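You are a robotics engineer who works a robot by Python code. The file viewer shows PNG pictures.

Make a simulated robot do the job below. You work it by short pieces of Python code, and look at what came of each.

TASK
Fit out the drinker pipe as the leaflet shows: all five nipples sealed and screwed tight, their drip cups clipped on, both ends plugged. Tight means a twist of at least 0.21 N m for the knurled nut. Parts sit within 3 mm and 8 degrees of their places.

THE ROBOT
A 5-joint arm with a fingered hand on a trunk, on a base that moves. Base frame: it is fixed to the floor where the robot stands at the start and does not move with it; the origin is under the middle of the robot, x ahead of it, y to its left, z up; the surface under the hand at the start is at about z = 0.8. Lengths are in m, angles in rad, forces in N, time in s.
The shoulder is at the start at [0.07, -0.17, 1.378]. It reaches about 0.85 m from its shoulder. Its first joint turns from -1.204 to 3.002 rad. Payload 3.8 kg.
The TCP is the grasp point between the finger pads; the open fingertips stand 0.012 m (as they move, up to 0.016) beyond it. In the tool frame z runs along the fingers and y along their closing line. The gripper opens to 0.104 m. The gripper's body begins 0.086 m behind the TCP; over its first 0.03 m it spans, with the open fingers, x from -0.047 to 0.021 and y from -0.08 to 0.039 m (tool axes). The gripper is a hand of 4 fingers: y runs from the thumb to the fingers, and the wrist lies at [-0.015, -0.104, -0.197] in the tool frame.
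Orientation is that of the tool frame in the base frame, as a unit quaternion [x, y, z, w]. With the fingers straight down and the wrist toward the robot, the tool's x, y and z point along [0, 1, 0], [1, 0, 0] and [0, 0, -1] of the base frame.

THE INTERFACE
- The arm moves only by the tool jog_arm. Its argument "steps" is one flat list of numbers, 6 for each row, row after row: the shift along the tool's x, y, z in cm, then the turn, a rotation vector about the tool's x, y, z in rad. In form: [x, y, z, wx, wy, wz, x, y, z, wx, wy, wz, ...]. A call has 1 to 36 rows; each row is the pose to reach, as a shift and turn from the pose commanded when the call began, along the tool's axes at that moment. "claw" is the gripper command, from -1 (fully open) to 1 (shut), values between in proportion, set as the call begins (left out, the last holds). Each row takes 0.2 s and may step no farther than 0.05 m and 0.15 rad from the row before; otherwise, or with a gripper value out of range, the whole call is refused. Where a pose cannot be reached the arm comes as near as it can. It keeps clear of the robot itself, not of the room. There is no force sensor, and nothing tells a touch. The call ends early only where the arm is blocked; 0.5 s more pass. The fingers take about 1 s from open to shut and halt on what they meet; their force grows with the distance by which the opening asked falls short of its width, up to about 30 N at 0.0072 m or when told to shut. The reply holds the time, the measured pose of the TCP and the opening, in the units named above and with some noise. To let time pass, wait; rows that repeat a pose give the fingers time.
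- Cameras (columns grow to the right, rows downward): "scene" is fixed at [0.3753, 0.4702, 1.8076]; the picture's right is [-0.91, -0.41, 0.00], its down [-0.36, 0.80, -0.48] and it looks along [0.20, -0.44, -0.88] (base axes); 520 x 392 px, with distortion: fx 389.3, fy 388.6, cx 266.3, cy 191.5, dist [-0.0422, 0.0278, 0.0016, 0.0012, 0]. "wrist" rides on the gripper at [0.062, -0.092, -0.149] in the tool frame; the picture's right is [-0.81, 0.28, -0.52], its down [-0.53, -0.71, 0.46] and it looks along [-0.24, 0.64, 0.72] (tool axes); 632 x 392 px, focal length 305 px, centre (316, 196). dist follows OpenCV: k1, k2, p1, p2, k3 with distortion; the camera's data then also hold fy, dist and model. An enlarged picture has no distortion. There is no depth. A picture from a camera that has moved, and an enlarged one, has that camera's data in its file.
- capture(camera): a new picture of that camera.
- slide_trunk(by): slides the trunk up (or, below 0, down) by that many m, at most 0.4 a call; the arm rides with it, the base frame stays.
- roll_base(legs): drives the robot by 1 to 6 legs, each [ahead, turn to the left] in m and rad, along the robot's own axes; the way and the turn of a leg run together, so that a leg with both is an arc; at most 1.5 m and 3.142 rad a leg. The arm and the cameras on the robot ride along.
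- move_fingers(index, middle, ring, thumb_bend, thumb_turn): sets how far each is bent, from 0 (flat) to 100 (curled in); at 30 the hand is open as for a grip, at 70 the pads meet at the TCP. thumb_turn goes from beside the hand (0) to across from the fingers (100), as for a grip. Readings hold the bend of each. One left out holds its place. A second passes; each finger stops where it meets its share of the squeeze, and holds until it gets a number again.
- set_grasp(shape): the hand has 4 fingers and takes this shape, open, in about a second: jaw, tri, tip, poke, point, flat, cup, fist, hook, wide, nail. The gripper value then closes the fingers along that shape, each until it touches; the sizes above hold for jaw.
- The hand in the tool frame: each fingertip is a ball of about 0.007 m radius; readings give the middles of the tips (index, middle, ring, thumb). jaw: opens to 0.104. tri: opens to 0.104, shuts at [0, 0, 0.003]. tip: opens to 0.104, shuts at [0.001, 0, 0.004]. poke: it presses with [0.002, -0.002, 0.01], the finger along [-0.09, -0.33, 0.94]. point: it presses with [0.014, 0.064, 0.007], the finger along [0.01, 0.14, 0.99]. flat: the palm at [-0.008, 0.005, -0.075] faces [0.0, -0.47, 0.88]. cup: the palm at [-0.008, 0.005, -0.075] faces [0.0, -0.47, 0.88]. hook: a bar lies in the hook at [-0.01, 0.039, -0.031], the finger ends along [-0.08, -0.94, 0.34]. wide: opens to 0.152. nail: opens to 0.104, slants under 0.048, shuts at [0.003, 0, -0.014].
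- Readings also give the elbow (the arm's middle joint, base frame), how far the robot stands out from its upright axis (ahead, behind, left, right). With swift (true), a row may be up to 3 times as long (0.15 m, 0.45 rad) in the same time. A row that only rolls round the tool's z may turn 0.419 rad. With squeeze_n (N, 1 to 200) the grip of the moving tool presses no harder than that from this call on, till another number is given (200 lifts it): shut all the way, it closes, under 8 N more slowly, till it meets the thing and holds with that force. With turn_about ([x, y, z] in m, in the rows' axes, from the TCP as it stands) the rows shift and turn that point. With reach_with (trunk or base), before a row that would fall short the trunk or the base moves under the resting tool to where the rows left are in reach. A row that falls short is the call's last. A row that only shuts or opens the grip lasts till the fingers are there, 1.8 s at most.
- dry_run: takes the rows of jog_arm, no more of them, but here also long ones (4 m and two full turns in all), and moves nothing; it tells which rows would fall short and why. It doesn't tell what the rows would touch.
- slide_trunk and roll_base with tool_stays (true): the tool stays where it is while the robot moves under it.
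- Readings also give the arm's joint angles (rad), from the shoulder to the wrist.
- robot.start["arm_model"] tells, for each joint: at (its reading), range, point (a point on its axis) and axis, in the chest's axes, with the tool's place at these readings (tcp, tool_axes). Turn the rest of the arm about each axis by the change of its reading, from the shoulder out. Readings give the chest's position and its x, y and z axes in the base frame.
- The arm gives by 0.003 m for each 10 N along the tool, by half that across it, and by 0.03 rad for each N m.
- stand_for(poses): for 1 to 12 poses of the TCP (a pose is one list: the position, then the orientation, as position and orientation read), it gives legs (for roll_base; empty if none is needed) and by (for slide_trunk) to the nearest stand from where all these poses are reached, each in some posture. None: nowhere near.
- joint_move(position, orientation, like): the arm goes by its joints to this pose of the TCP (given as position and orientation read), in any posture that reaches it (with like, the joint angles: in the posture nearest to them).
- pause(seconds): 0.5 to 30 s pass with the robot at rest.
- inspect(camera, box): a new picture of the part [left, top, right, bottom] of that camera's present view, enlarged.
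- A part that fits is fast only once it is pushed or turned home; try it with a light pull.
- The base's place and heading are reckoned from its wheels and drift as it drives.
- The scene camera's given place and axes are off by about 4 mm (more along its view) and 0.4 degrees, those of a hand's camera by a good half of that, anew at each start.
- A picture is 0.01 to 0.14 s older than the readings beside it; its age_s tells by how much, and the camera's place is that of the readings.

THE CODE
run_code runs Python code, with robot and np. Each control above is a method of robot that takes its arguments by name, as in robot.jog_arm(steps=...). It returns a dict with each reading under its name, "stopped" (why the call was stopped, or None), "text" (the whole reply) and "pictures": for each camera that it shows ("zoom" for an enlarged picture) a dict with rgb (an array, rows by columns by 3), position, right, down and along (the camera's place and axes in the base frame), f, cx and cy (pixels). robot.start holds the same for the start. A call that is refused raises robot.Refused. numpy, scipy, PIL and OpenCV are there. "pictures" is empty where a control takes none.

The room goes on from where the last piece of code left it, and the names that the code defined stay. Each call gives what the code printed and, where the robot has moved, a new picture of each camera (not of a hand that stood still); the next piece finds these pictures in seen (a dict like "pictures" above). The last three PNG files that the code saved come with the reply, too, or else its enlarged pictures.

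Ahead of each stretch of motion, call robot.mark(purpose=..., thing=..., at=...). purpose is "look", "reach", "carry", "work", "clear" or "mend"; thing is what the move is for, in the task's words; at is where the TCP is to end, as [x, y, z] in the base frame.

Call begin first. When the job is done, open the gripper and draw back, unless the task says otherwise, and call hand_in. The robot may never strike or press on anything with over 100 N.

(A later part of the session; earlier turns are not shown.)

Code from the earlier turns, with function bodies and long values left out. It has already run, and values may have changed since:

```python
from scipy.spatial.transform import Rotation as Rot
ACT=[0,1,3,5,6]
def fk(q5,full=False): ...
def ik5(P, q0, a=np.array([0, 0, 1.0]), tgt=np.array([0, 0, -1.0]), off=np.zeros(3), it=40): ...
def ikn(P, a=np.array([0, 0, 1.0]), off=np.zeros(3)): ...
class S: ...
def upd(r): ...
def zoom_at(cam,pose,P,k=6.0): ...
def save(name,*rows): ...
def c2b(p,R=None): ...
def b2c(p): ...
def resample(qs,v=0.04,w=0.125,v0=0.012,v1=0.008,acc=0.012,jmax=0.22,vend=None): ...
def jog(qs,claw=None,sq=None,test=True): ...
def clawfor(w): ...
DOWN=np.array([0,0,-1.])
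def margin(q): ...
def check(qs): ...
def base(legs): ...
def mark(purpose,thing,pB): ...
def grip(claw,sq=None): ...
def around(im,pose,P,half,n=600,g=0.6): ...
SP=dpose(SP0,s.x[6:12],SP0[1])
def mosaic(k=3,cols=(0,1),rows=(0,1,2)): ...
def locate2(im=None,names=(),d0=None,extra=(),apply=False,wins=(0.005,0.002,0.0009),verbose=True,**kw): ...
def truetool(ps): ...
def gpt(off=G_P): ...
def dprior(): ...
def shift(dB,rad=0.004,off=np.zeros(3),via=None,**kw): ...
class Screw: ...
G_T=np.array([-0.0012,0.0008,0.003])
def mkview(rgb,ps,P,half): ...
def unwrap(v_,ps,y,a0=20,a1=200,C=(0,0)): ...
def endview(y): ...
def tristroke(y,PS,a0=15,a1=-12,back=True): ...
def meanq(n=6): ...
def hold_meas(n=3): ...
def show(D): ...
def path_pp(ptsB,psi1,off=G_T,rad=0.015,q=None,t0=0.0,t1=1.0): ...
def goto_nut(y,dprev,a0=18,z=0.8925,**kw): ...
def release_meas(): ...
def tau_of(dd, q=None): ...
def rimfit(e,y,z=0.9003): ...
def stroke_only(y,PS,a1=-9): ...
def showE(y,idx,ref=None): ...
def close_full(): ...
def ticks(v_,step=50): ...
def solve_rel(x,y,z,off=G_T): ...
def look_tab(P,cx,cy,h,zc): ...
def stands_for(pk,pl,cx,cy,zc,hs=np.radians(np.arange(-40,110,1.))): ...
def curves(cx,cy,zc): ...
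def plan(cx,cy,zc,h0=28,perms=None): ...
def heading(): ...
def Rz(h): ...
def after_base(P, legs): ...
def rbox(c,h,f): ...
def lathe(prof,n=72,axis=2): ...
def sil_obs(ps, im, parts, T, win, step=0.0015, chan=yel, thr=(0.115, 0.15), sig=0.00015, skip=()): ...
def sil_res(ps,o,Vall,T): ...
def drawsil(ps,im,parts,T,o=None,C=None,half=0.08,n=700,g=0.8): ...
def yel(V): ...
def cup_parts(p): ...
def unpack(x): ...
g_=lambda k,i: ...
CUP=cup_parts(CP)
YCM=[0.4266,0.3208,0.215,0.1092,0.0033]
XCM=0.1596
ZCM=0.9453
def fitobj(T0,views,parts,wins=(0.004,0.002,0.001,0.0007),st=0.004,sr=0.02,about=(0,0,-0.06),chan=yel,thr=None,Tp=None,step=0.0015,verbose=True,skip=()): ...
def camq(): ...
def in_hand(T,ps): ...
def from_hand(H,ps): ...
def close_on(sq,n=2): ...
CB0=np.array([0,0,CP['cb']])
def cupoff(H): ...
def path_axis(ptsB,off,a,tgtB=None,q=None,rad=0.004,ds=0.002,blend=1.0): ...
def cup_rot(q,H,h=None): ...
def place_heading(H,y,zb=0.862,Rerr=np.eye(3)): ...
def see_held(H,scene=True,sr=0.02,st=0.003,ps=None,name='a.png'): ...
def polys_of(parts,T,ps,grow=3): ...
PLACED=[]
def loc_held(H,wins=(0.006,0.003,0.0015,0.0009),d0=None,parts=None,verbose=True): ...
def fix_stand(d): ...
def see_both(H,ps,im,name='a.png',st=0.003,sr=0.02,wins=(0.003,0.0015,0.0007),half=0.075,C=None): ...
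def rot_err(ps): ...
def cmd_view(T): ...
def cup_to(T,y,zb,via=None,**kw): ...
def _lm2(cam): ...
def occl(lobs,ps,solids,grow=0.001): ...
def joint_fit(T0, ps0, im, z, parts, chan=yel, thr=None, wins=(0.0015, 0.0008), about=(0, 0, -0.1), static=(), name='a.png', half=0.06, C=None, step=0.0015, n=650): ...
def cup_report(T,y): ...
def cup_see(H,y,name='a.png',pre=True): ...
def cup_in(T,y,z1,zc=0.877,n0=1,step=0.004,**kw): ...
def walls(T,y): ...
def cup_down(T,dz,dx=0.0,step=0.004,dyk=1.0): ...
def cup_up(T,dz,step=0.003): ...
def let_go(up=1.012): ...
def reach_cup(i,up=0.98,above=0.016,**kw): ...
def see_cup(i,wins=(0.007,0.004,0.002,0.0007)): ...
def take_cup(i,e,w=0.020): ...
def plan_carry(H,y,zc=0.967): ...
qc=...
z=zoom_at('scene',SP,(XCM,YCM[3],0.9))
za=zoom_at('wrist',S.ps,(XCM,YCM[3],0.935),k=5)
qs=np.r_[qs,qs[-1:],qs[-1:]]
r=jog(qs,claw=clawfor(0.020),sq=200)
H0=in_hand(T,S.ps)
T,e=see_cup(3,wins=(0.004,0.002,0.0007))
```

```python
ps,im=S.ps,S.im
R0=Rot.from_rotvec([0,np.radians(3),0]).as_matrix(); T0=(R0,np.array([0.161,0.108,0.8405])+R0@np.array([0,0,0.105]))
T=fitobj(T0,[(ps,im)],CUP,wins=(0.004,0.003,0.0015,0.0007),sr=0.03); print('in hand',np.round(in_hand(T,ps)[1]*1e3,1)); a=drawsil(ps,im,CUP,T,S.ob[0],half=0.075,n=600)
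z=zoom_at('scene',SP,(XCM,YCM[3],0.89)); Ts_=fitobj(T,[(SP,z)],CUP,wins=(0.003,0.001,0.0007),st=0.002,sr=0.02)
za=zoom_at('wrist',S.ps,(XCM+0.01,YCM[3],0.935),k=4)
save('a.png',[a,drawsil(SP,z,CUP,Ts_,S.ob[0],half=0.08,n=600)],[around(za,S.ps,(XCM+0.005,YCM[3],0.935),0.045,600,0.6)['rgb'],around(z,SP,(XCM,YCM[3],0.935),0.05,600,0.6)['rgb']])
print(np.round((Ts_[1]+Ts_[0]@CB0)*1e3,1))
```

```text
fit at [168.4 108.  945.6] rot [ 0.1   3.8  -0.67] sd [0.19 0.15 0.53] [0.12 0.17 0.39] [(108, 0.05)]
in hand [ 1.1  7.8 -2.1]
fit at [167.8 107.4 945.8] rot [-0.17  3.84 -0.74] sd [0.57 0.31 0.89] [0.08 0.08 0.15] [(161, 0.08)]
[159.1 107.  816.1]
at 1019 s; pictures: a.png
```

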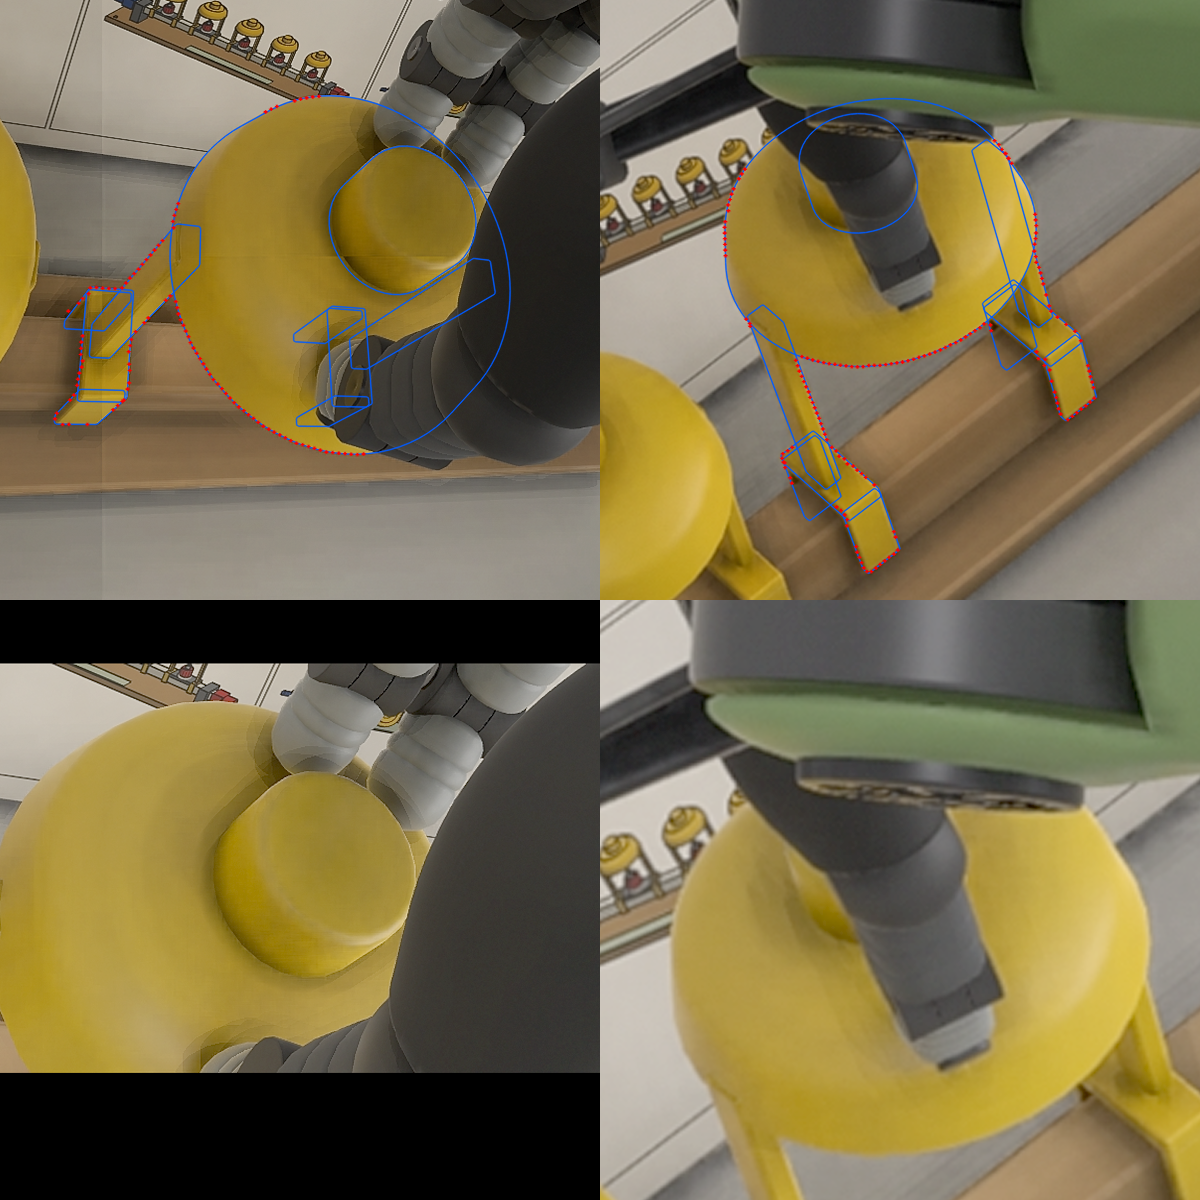

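```python
jog(shift((-0.0008,-0.0010,0.0025),via=[(0,0,0.002)],rad=0.0005,off=G_T,v=0.0015,v0=0.0015,v1=0.001))
def see_cup(i,wins=(0.007,0.004,0.002,0.0007),sr=0.02):
    ps=camq(); im=mosaic(); T=fitobj((np.eye(3),np.array([XCM,YCM[i],ZCM])),[(ps,im)],CUP,wins=wins,sr=sr)
    pT,RT=truetool(ps); e=T[1]+[0,0,-0.003]-(pT+RT@G_T); print('to go',np.round(e*1e3,1)); S.im=im; S.ps=ps
    save('a.png',[drawsil(ps,im,CUP,T,S.ob[0],half=0.075,n=650)]); return T,e
T,e=see_cup(3); print('in hand',np.round(in_hand(T,S.ps)[1]*1e3,1))
```

```text
fit at [161.  107.2 946.6] rot [ 0.02 -0.53 -0.35] sd [0.15 0.14 0.48] [0.1  0.17 0.32] [(110, 0.06)]
to go [ 0.5 -0.6 -0.1]
in hand [-1.5  1.5  0.1]
at 1019 s; pictures: scene, wrist, a.png
```

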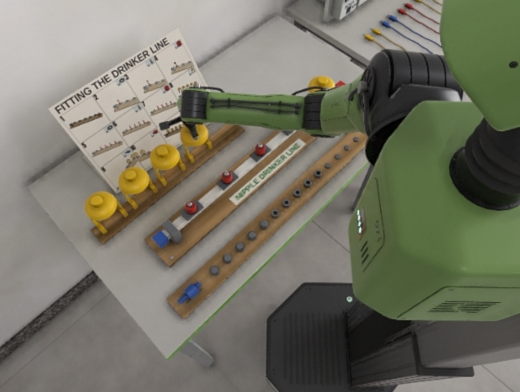

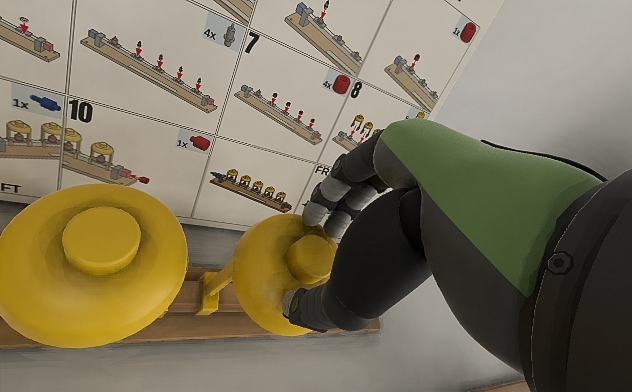

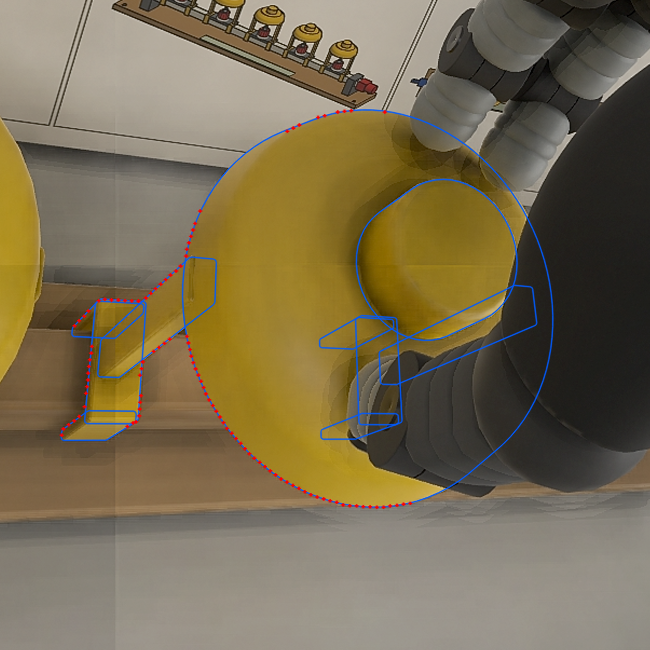

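```python
mark('reach','drip cup',(XCM,YCM[3],0.943))
r=upd(robot.jog_arm(steps=[0,0,0,0,0,0]*2,claw=float(clawfor(0.020)),squeeze_n=200)); print('shut',r['grip_width'],r['bend'],r['fingertips'])
T,e=see_cup(3,wins=(0.004,0.002,0.0007)); H0=in_hand(T,S.ps); print('in hand',np.round(H0[1]*1e3,1))
rows=plan_carry(H0,-0.13); print(len(rows))
```

```text
shut 0.022 [63.0, 62.0, 98.0, 62.0, 100.0] [[0.0083, 0.0168, 0.0021], [-0.0102, 0.0185, 0.0024], [-0.0247, -0.0073, -0.0591], [-0.0003, -0.0163, 0.0022]]
fit at [162.5 107.  947.1] rot [-0.22  1.1  -0.68] sd [0.16 0.12 0.41] [0.1  0.17 0.3 ] [(115, 0.05)]
to go [ 1.4 -1.1  0.4]
in hand [-1.6  2.6 -0.4]
heading 1.88 q [ 0.07  0.3   1.86 -1.33  0.53] margin 0.46
lean at rail top [-2.27  1.17 -0.98]
carry to [0.051 0.279 0.967]
0.08 1.54
20
at 1021 s; pictures: scene, wrist, a.png
```

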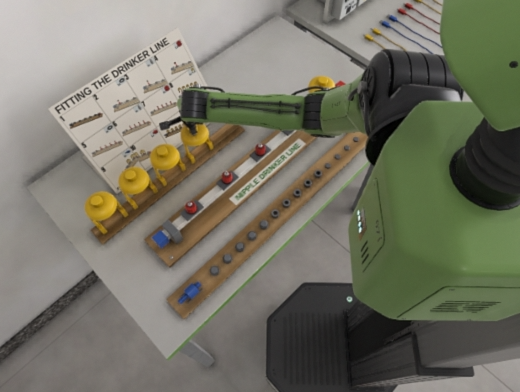

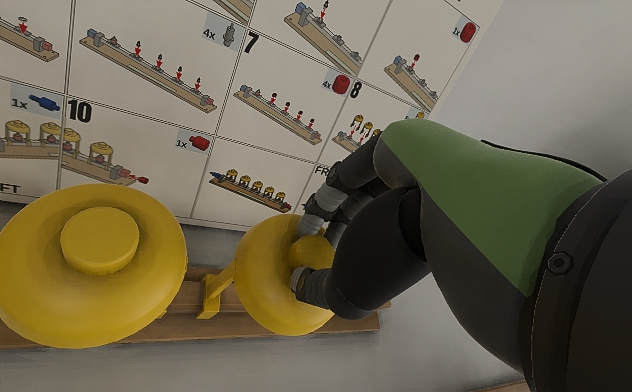

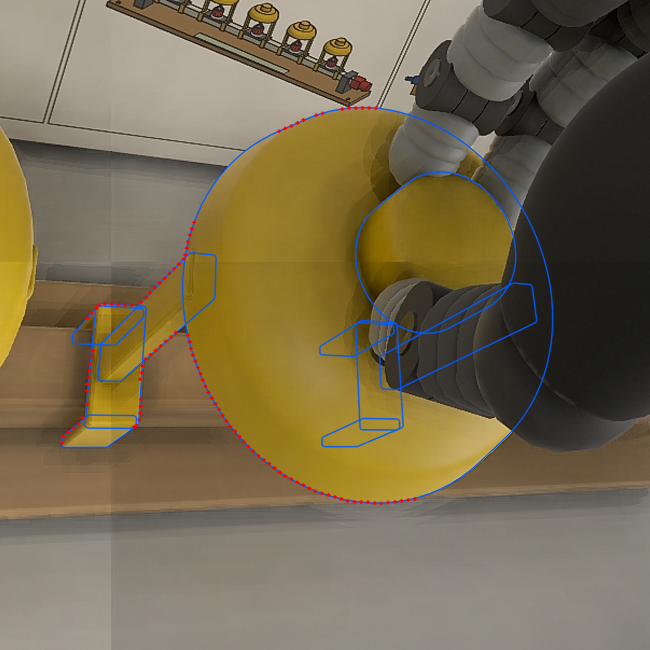

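```python
z=zoom_at('scene',SP,(XCM,YCM[3],0.93)); za=zoom_at('wrist',S.ps,(XCM,YCM[3],0.94),k=6)
Ts_=fitobj(T,[(SP,zoom_at('scene',SP,(XCM,YCM[3],0.89)))],CUP,wins=(0.003,0.001,0.0007),st=0.002,sr=0.02)
save('a.png',[around(za,S.ps,(XCM,YCM[3],0.94),0.03,600,0.6)['rgb'],around(z,SP,(XCM,YCM[3],0.94),0.04,600,0.6)['rgb']]); print(np.round(dprior()[:3]*1e3,1))
```

```text
fit at [161.2 106.1 945.4] rot [-0.42  1.33 -0.93] sd [0.56 0.31 0.88] [0.08 0.07 0.15] [(148, 0.06)]
[1.9 3.4 0.7]
at 1021 s; pictures: a.png
```

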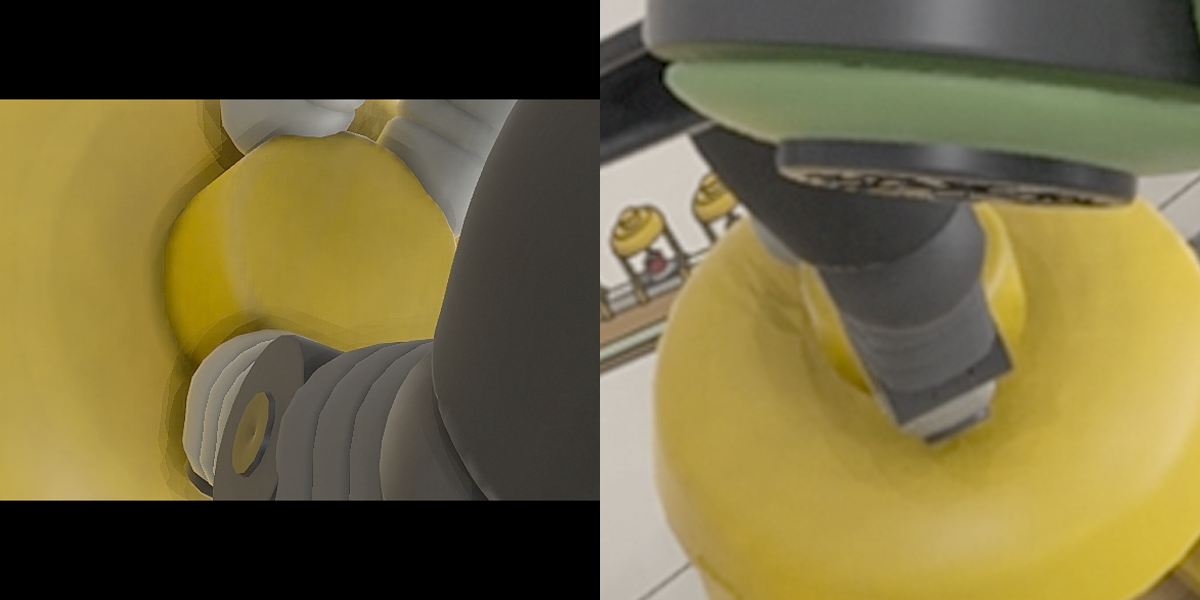

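```python
mark('carry','drip cup',(0,-0.13,0.9765))
off=cupoff(H0); p0=gpt(off); jog(resample(path_axis([p0+[0,0,0.015]],off,H0[0][:,0]),v=0.008,v0=0.005,v1=0.005))
H1,T=see_held(H0); print(S.r['fingertips'],S.r['grip_width'])
```

```text
fit at [160.5 108.4 960.3] rot [-2.67  1.1  -0.28] sd [0.12 0.16 0.4 ] [0.11 0.18 0.36] [(109, 0.05)]
in hand [-1.7   1.21  0.71] change [-0.66 -1.41 -0.5 ] clip shift [-3.35  0.17  1.05]
fit at [160.8 107.9 958.4] rot [-2.4   1.11 -0.23] sd [0.65 0.36 0.97] [0.09 0.11 0.24] [(159, 0.1)]
[[0.0083, 0.0165, 0.0043], [-0.0093, 0.0175, 0.0041], [-0.025, -0.0055, -0.0654], [-0.0005, -0.0183, 0.0025]] 0.0203
at 1022 s; pictures: scene, wrist, a.png
```

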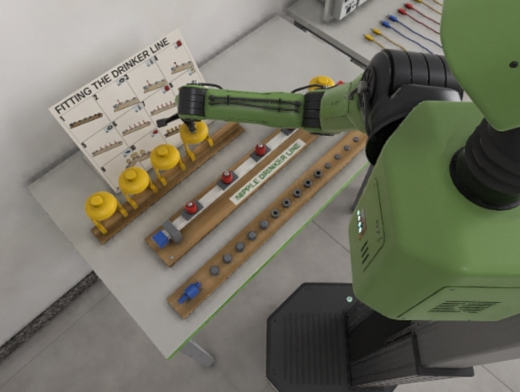

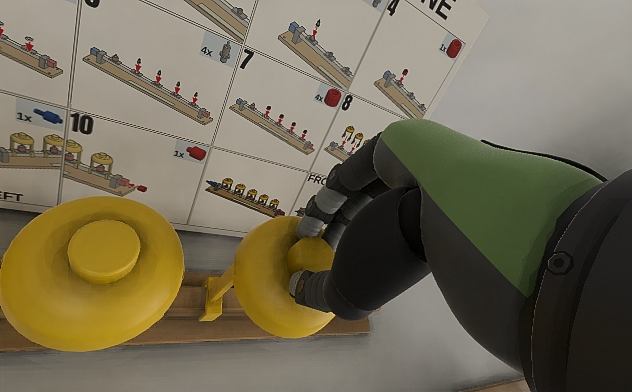

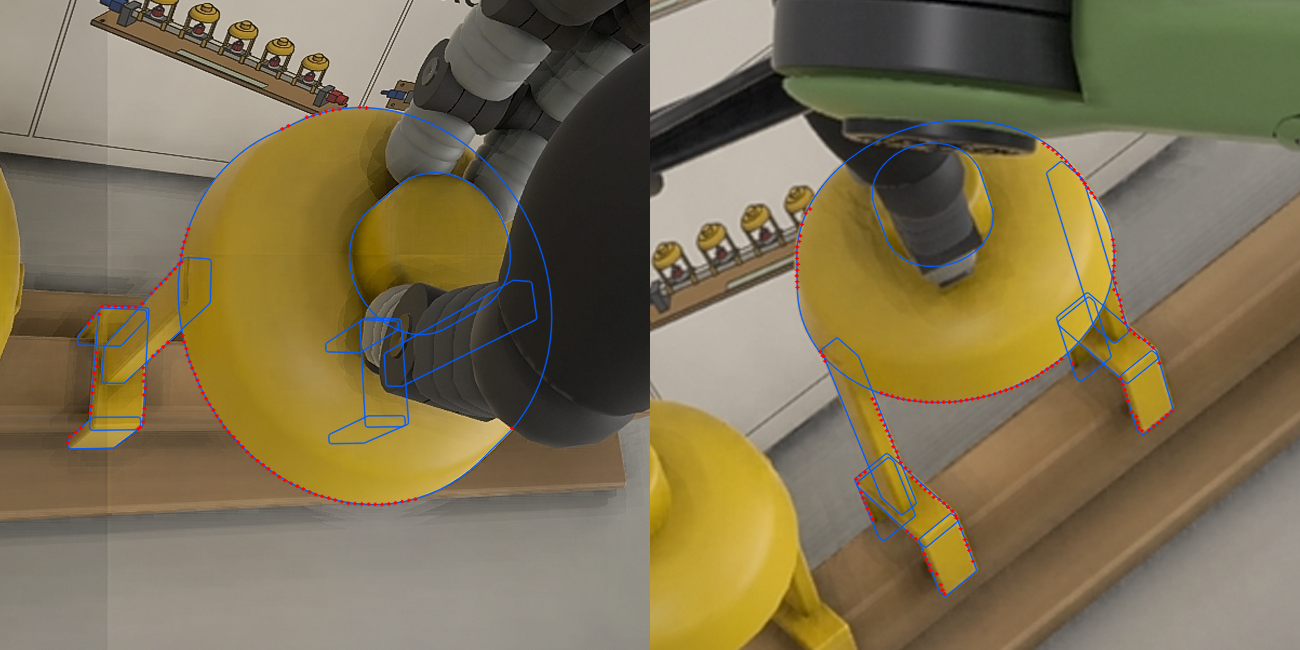

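```python
upd(robot.pause(seconds=2.0))
H2,T=see_held(H1); print(S.r['fingertips'],S.r['grip_width'],S.r['bend'])
```

```text
fit at [160.8 108.8 960.1] rot [-2.11  1.08 -0.04] sd [0.13 0.17 0.44] [0.12 0.18 0.35] [(110, 0.05)]
in hand [-1.63  1.26  0.76] change [ 0.17  0.54 -0.2 ] clip shift [ 1.29 -0.32  0.09]
fit at [160.7 108.  958.5] rot [-1.94  1.04 -0.33] sd [0.64 0.35 0.99] [0.09 0.09 0.19] [(157, 0.11)]
[[0.0089, 0.0168, 0.0044], [-0.0086, 0.0193, 0.0042], [-0.0249, -0.0035, -0.0651], [0.0007, -0.0191, 0.0028]] 0.0213 [62.0, 61.0, 100.0, 62.0, 100.0]
at 1024 s; pictures: scene, wrist, a.png
```

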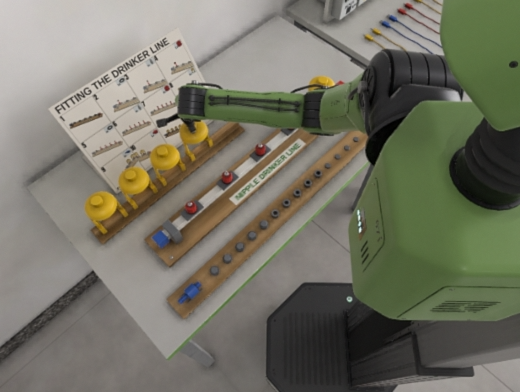

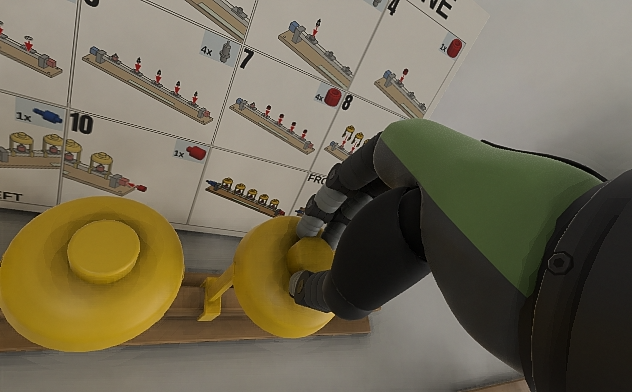

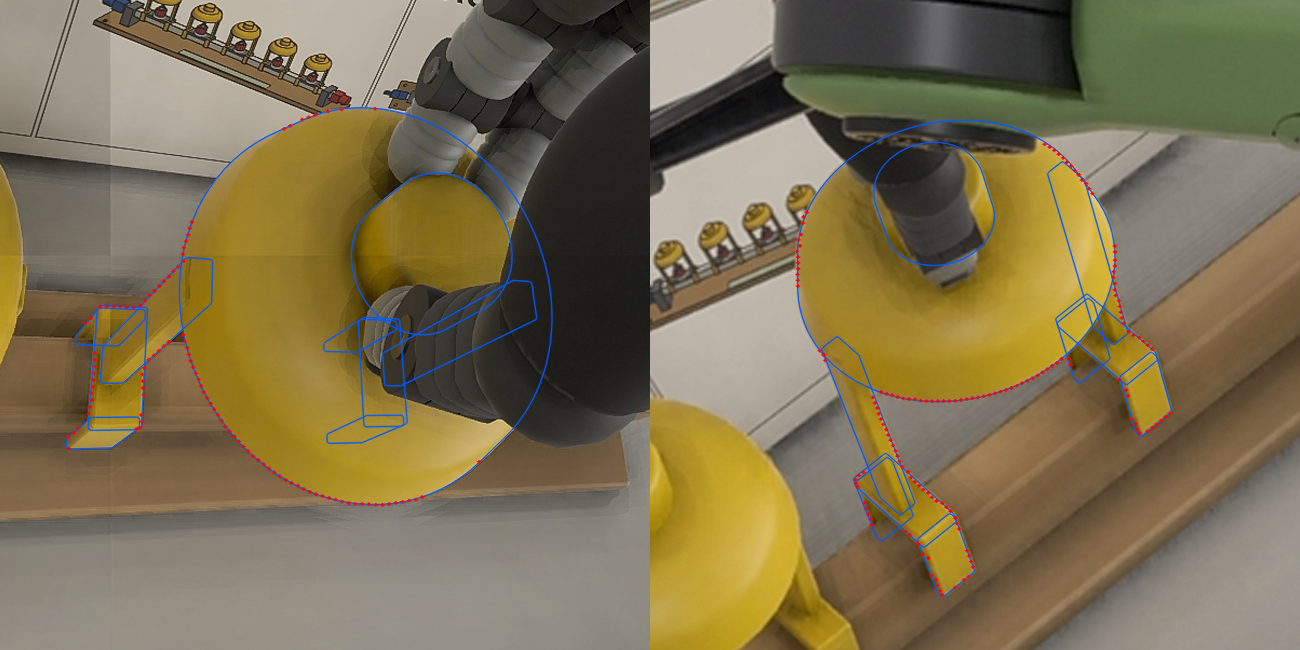

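```python
def plan_carry(H,y,zc=0.967,lift=0.032):
    off=cupoff(H); h,qp,sl=place_heading(H,y); print('heading',round(np.degrees(h),2),'q',np.round(qp,2),'margin',round(margin(qp),2))
    p0=gpt(off); q1=path_axis([p0+[0,0,lift]],off,H[0][:,0]); print('lean at rail top',np.round(cup_rot(q1[-1],H),2))
    Pc,_,_=after_base((0,y,zc),[(0,h-heading())]); print('carry to',np.round(Pc,3))
    q2=path_axis([np.r_[p0[:2],zc],Pc],off,-H[0][:,2],DOWN,q=q1[-1],rad=0.03,ds=0.004,blend=0.3); print(round(check(q2),2),round(min(q2[:,2]),2))
    return resample(np.r_[q1,q2[1:]],v=0.035,v0=0.005,acc=0.004)
jog(plan_carry(H2,-0.13,lift=0.018))
H3,T=see_held(H2); print(S.r['fingertips'])
print(np.degrees([place_heading(H_,-0.13)[0] for H_ in (H2,H3,in_hand(S.Ts,S.ps))]))
```

```text
heading 0.57 q [ 0.09  0.28  1.84 -1.34  0.51] margin 0.44
lean at rail top [-3.32  1.08 -0.28]
carry to [0.048 0.292 0.967]
0.05 1.54
fit at [  49.4  295.3 1097.4] rot [ 1.11 -0.38 37.04] sd [0.16 0.13 0.41] [0.17 0.14 0.39] [(112, 0.05)]
in hand [-2.07  1.24  1.09] change [-0.58  0.99  1.13] clip shift [1.82 1.25 0.38]
fit at [  49.8  295.1 1096. ] rot [ 0.83 -0.6  36.69] sd [0.61 0.19 0.99] [0.09 0.1  0.11] [(128, 0.08)]
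[[0.0089, 0.016, 0.004], [-0.0086, 0.0184, 0.0048], [-0.0249, -0.0035, -0.0651], [-0.0003, -0.0179, 0.0032]]
[ 0.5728  0.4876 -0.5091]
at 1028 s; pictures: scene, wrist, a.png
```

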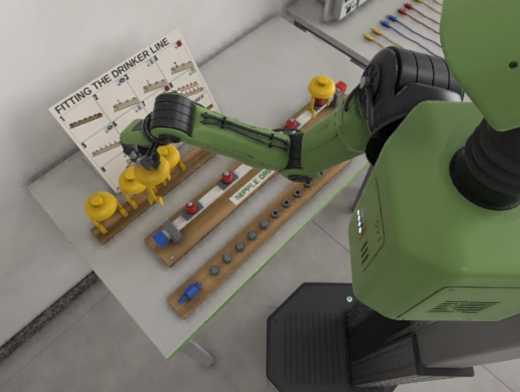

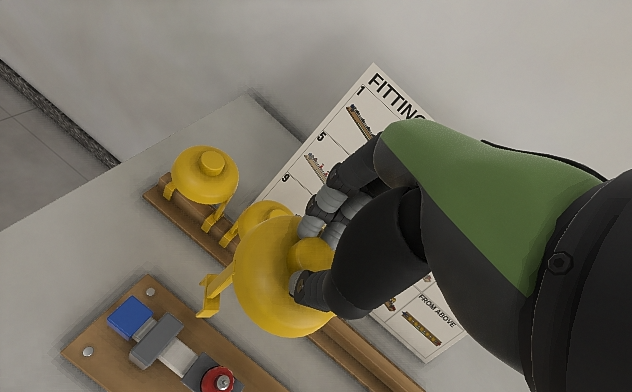

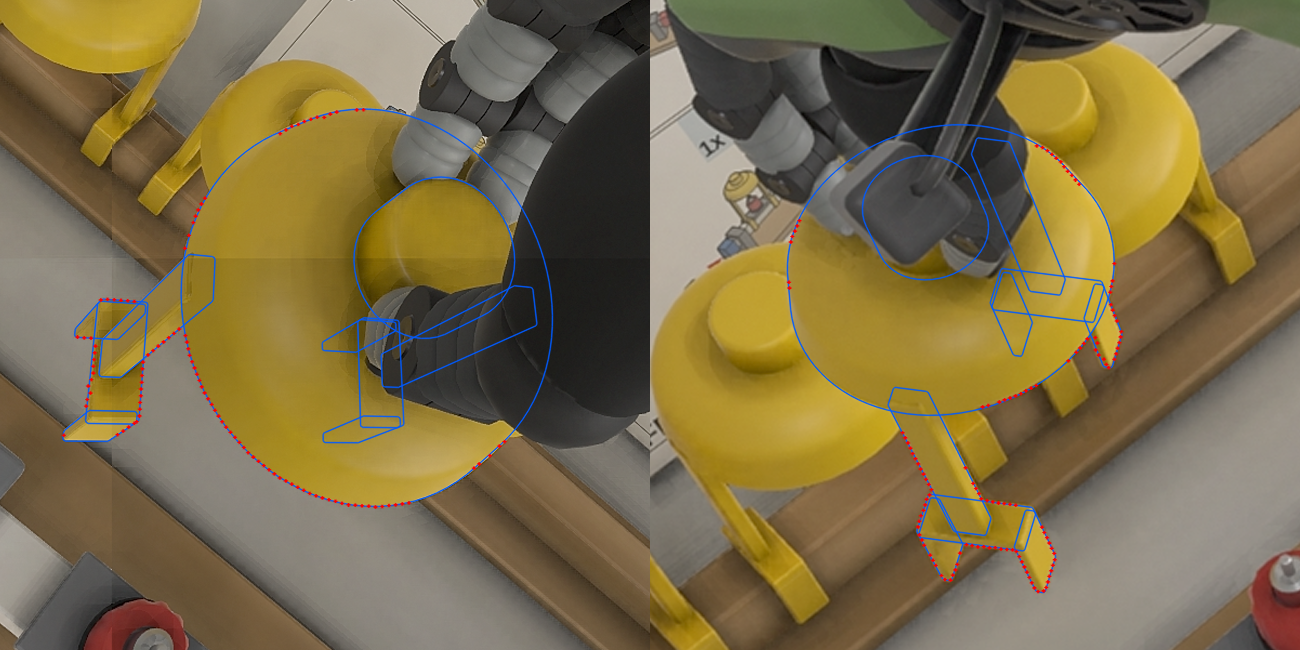

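```python
def turn_and_see(H,y,h):
    base([(0,h-heading())]); S.zs,S.hs=0.001,0.01
    ps0=camq(); ex=polys_of(CUP,from_hand(H,ps0),ps0,4)+[p_ for Tp in PLACED for p_ in polys_of(CUP,Tp,ps0,6) if ((Tp[1]-ps0[1])@ps0[0])[2]>0.08]
    im=mosaic(); d,ps=locate2(im=im,d0=dprior(),extra=ex,wins=(0.008,0.004,0.002,0.0009))
    Hn,T=see_both(H,ps,im,wins=(0.004,0.002,0.0007)); fix_stand(d)
    S.dl,S.dpl=dprior(),dprior(); Hc=cmd_view(T)
    q,e_,_=ikn(b2c((0,y,0.862)),a=-Hc[0][:,2],off=cupoff(Hc)); print('yaw at the pipe if upright',np.round(cup_rot(q,Hc),2)); return Hn,T
H4,T=turn_and_see(H3,-0.13,np.radians(0.2))
```

```text
stand [-0.5134  0.1418  1.4399] heading 0.013035119779176966
locate2 dt [ 1.96  0.18 -1.76] rot [0.31 0.07 0.  ] sd [0.44 0.43 0.4 ]
    pipe_nb:0.05(66) pipe_ft:-0.16(30) pipe_ft:-0.13(10) pl_ft:-0.30(6) pl_nb:-0.39(27) pl_endt:0.30(8) pl_nb:-0.33(26) pl_endt:0.06(4) lab_n:0.02(47) lab_f:-0.09(103) lab_r:0.19(13) pl_endb:-0.13(6) pl_endt:-0.03(8) {}
fit at [   2.9 -128.2 1096.1] rot [ 2.27 -0.74 -5.18] sd [0.1  0.12 0.19] [0.06 0.06 0.08] [(80, 0.32), (253, 0.11)]
   wrist clips at [   4.2  -124.89  965.14] rot [ 1.73 -0.54 -5.65]
   scene clips at [   5.26 -123.64  965.54] rot [ 2.23 -0.71 -5.2 ]
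   both clips at [   4.84 -123.12  966.3 ] rot [ 2.27 -0.74 -5.18]
in hand [-1.4   1.27 -0.19] change [ 0.72  1.13 -0.71] clip shift [ 3.22 -1.59 -1.28]
stand [-0.5143  0.1415  1.4399] 0.68
yaw at the pipe if upright [ 0.   -0.    2.93]
at 1031 s; pictures: scene, wrist, a.png
```

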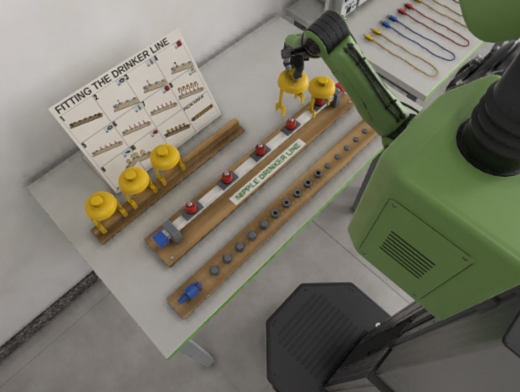

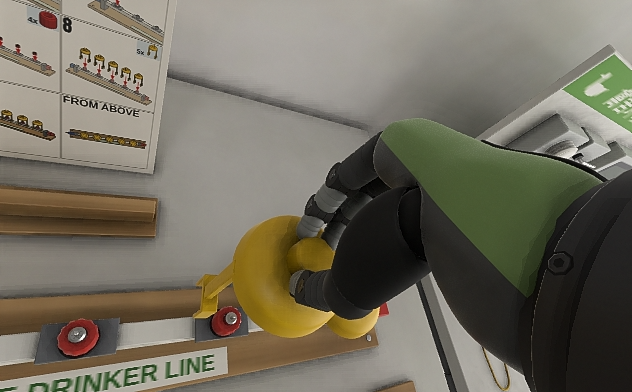

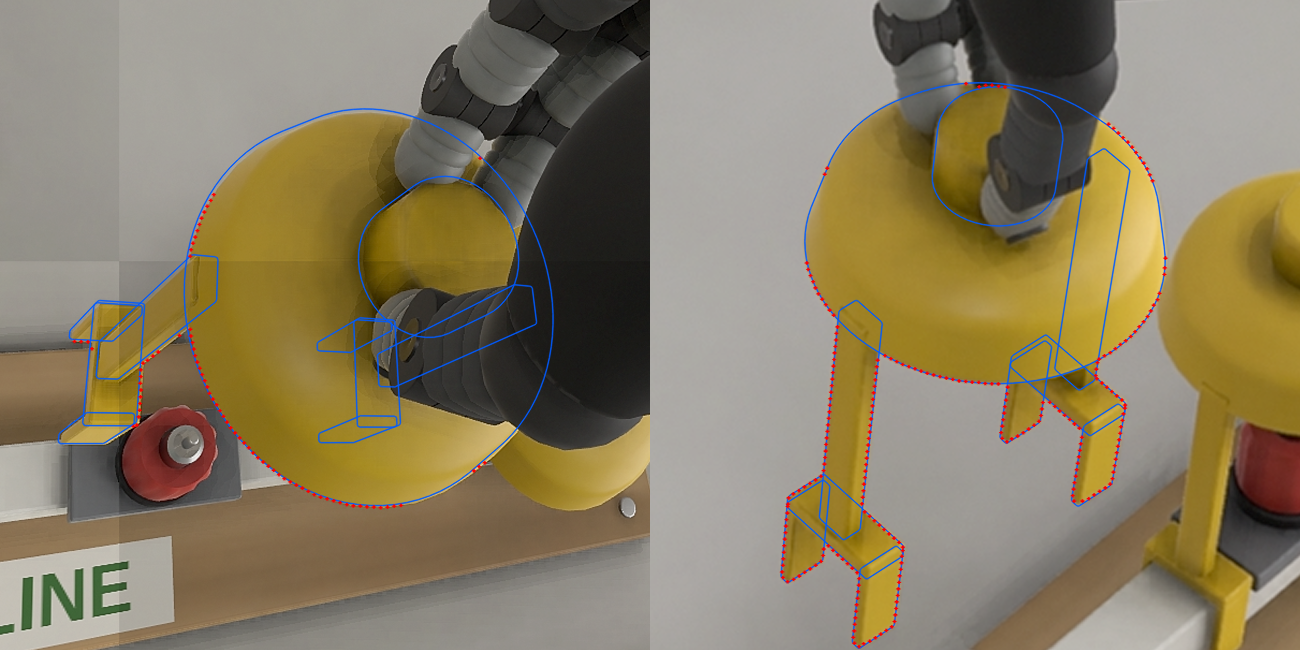

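```python
YT=(0.225,0.14)
y=-0.13; Hc=cup_to(T,y,0.8795,via=[(0,y,0.935)],v=0.03,vend=(0.006,0.006))
H5,T=cup_see(H4,y); walls(T,y)
```

```text
end rot [ 0.99 -0.    0.  ]
joint: sd [0.17 0.2  0.32] [0.09 0.08 0.13] cam d [2.06 2.12 0.71] [0.1  0.11 0.32] scene shift [-0.07 -0.05] res [(130, 0.09), (209, 0.13)] [(279, 0.07), (407, 0.06)]
clips at [ -2.4   -0.81 880.49] rot [ 0.65  0.65 -0.41] knob top [  -0.93   -2.28 1010.39]
in hand [-2.18  1.55  1.36] change [ 0.52 -0.39  0.67]
   left clip x -2.14  y off -0.81  z 880.89
   right clip x -2.67  y off -0.81  z 880.08
at 1033 s; pictures: scene, wrist, a.png
```

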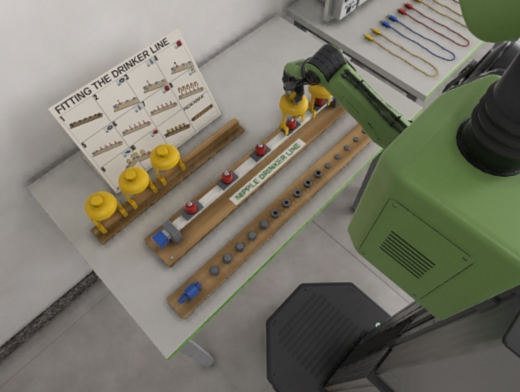

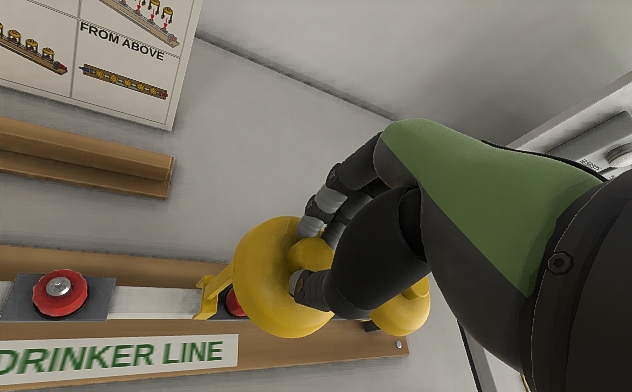

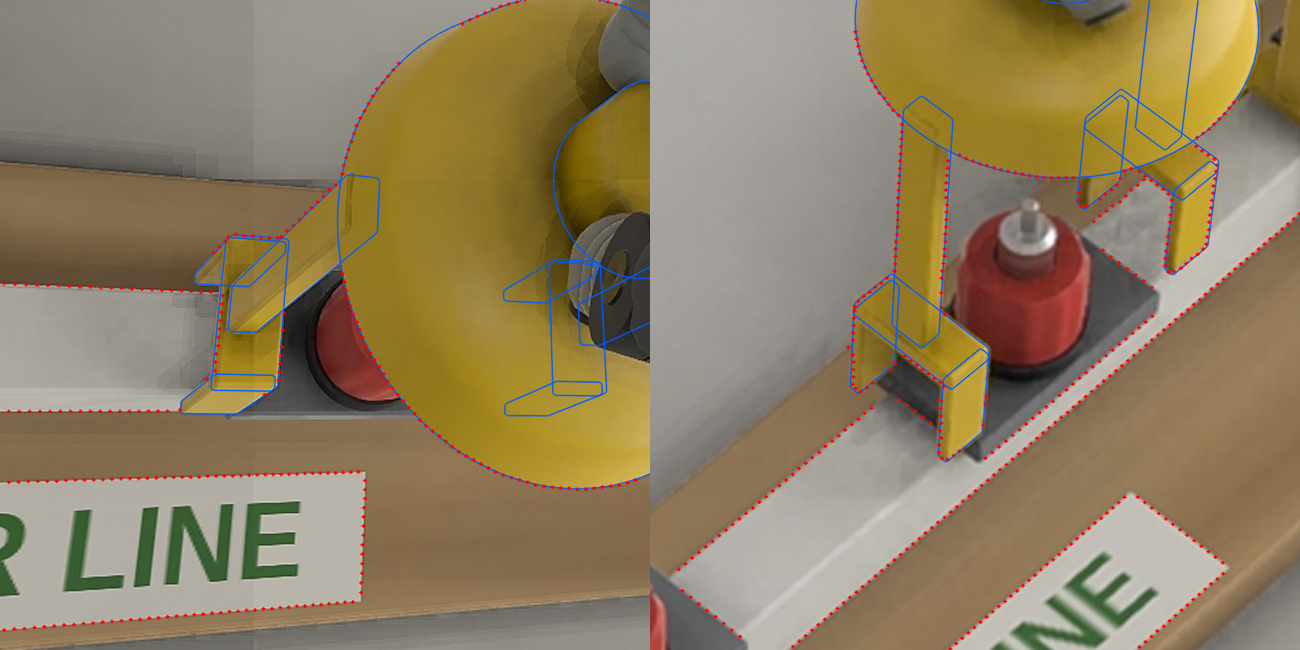

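```python
cup_in(T,y,0.8717,zc=0.8775,n0=2,step=0.003)
H6,T=cup_see(H5,y); walls(T,y)
```

```text
end rot [ 0.8 -0.   0. ] 4 rows
joint: sd [0.16 0.19 0.33] [0.09 0.08 0.13] cam d [ 3.42  1.49 -0.74] [ 0.35  0.54 -0.14] scene shift [-0.06 -0.05] res [(142, 0.06), (214, 0.12)] [(264, 0.03), (397, 0.06)]
clips at [  0.46  -0.99 870.26] rot [ 0.64  0.45 -0.27] knob top [   1.48   -2.44 1000.17]
in hand [-2.11  1.68  1.3 ] change [-0.14 -0.39 -0.2 ]
   left clip x 0.63  y off -1.00  z 870.66
   right clip x 0.29  y off -0.99  z 869.86
at 1034 s; pictures: scene, wrist, a.png
```

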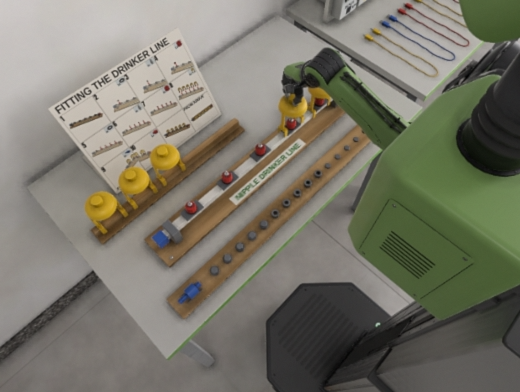

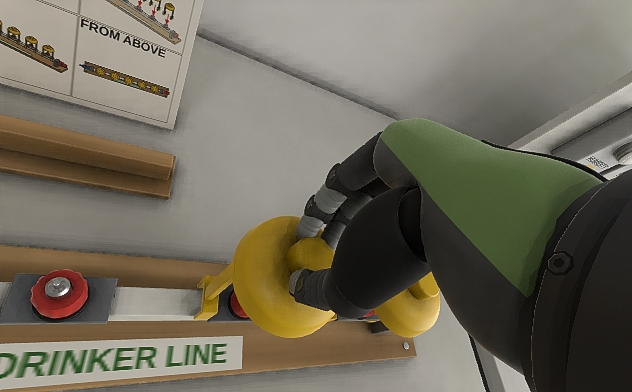

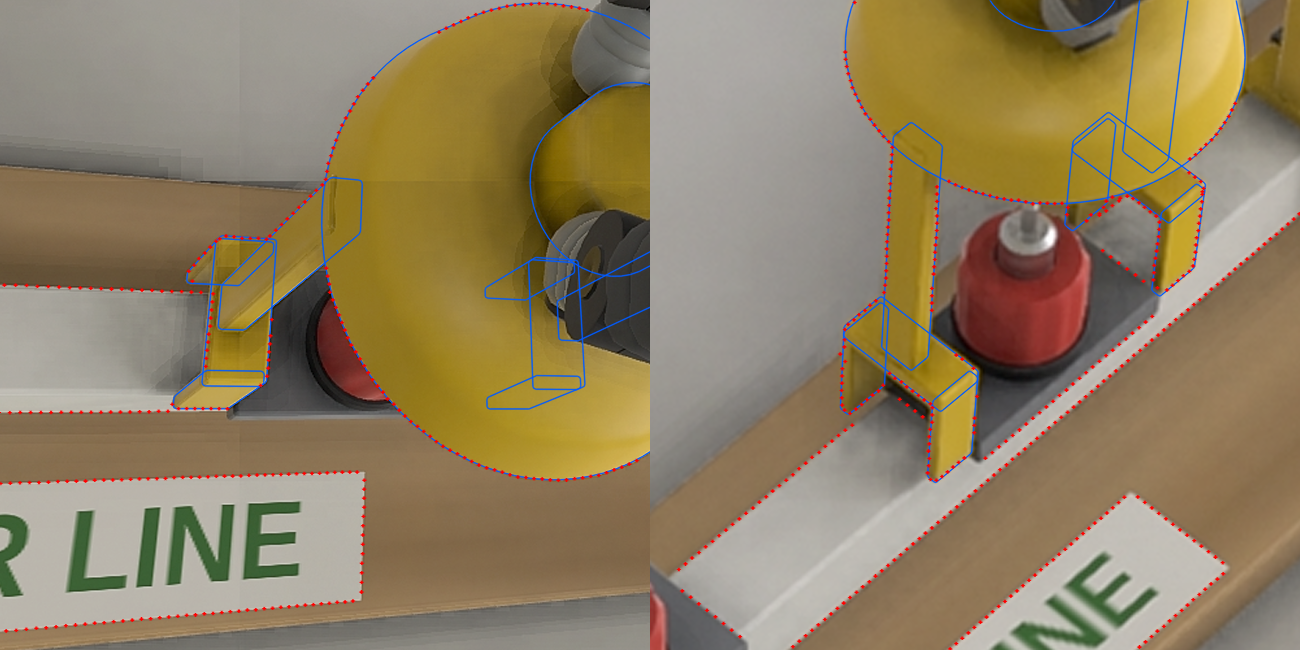

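```python
def cup_down(T,dz,dx=0.0,dy=0.0,step=0.004,dyk=1.0,hold=0):
    Hc=cmd_view(T); off=cupoff(Hc); a=Hc[0][:,0]; X=fk(S.q)[1]@a; p0=gpt(off); q=S.q.copy(); rows=[]; tx=np.radians(cup_rot(q,Hc)[0]); n=int(np.ceil(dz/step-1e-6))
    if abs(dx)+abs(dy)>0.0004:
        q,e_,_=ik5(b2c(p0+[dx,dy,0]),q,a=a,tgt=X,off=off); rows.append(q)
    for t in np.linspace(0,1,n+1)[1:]:
        q,e_,_=ik5(b2c(p0+[dx,dy+tx*dz*t*dyk,-dz*t]),q,a=a,tgt=X,off=off); assert e_<1e-5; rows.append(q)
    jog(rows+[q]*hold)
cup_down(T,0.004,dx=-0.0005,dy=0.0007,step=0.002)
H7,T=cup_see(H6,y); walls(T,y)
```

```text
joint: sd [0.17 0.2  0.32] [0.1  0.08 0.13] cam d [2.31 1.98 0.14] [ 0.28  0.42 -0.04] scene shift [-0.05 -0.07] res [(130, 0.06), (196, 0.13)] [(264, 0.06), (387, 0.05)]
clips at [  0.16   0.33 866.72] rot [ 0.82 -0.36 -0.35] knob top [ -0.67  -1.52 996.62]
in hand [-2.3   1.16  1.72] change [-0.6   0.36  0.17]
   left clip x 0.38  y off 0.33  z 867.23
   right clip x -0.05  y off 0.34  z 866.20
at 1035 s; pictures: scene, wrist, a.png
```

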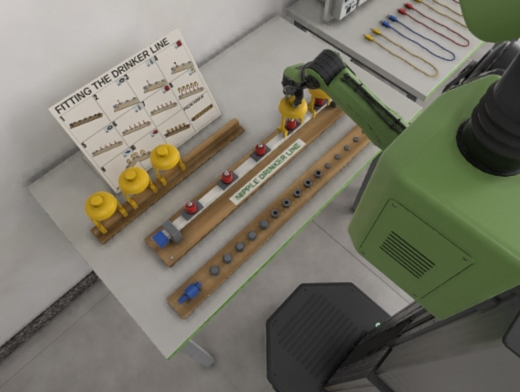

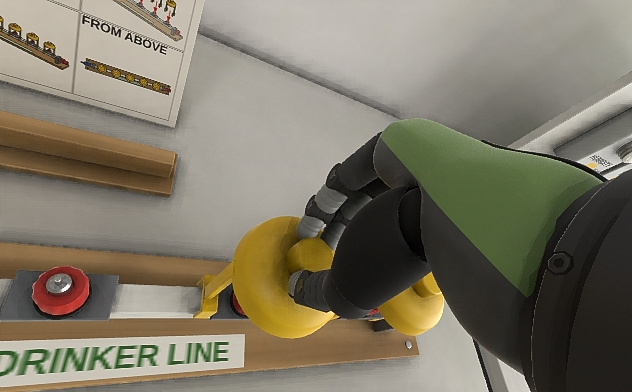

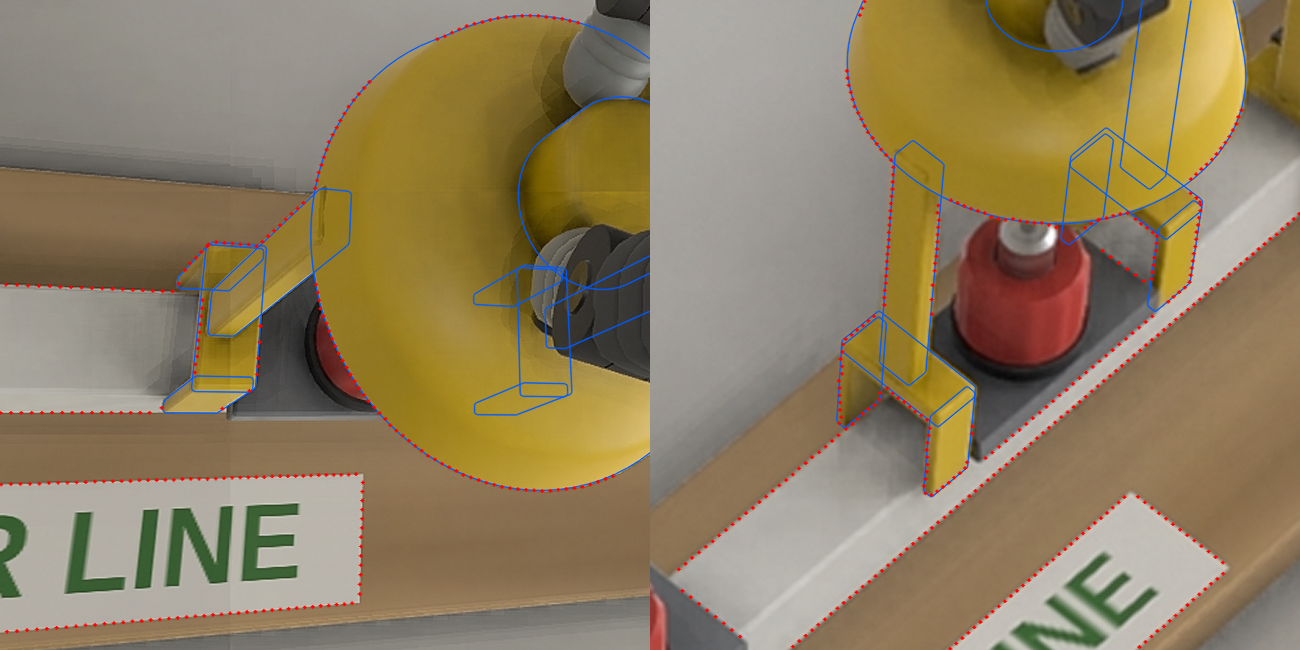

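```python
mark('work','drip cup',(0,y,0.9745))
def press_cup(T,H,extra=0.0062):
    zb=(T[1]+T[0]@CB0)[2]; dz=zb-0.8463+extra+max(0,H[1][2]+0.001)*0.7
    Hc=cmd_view(T); off=cupoff(Hc); a=Hc[0][:,0]; X=fk(S.q)[1]@a; p0=gpt(off); q=S.q.copy(); rows=[]
    d1=zb-0.8463; steps=list(np.linspace(0,d1,5)[1:])+list(np.linspace(d1,dz,4)[1:]); e0=T[1]-[0,y,0]
    for s_ in steps:
        t=min(1,s_/d1); q,e_,_=ik5(b2c(p0+[-e0[0]*t*0.7,-e0[1]*t*0.7,-s_]),q,a=a,tgt=X,off=off); assert e_<1e-5; rows.append(q)
    jog(rows)
press_cup(T,H7)
H8,T=cup_see(H7,y); walls(T,y); print(S.r['fingertips'])
```

```text
joint: sd [0.16 0.19 0.35] [0.09 0.09 0.13] cam d [3.82 3.68 4.85] [ 0.21 -0.15  0.23] scene shift [-0.07 -0.06] res [(143, 0.06), (165, 0.1)] [(255, 0.05), (355, 0.06)]
clips at [  0.45  -0.54 845.21] rot [ 0.04  0.1  -0.26] knob top [  0.69  -0.62 975.14]
in hand [-2.59  0.64 -0.69] change [ 0.34 -1.78  0.18]
   left clip x 0.61  y off -0.54  z 845.24
   right clip x 0.29  y off -0.54  z 845.19
[[0.0089, 0.0142, 0.004], [-0.0092, 0.0182, 0.0039], [-0.0246, -0.0051, -0.0648], [0.0, -0.0175, 0.0034]]
at 1037 s; pictures: scene, wrist, a.png
```

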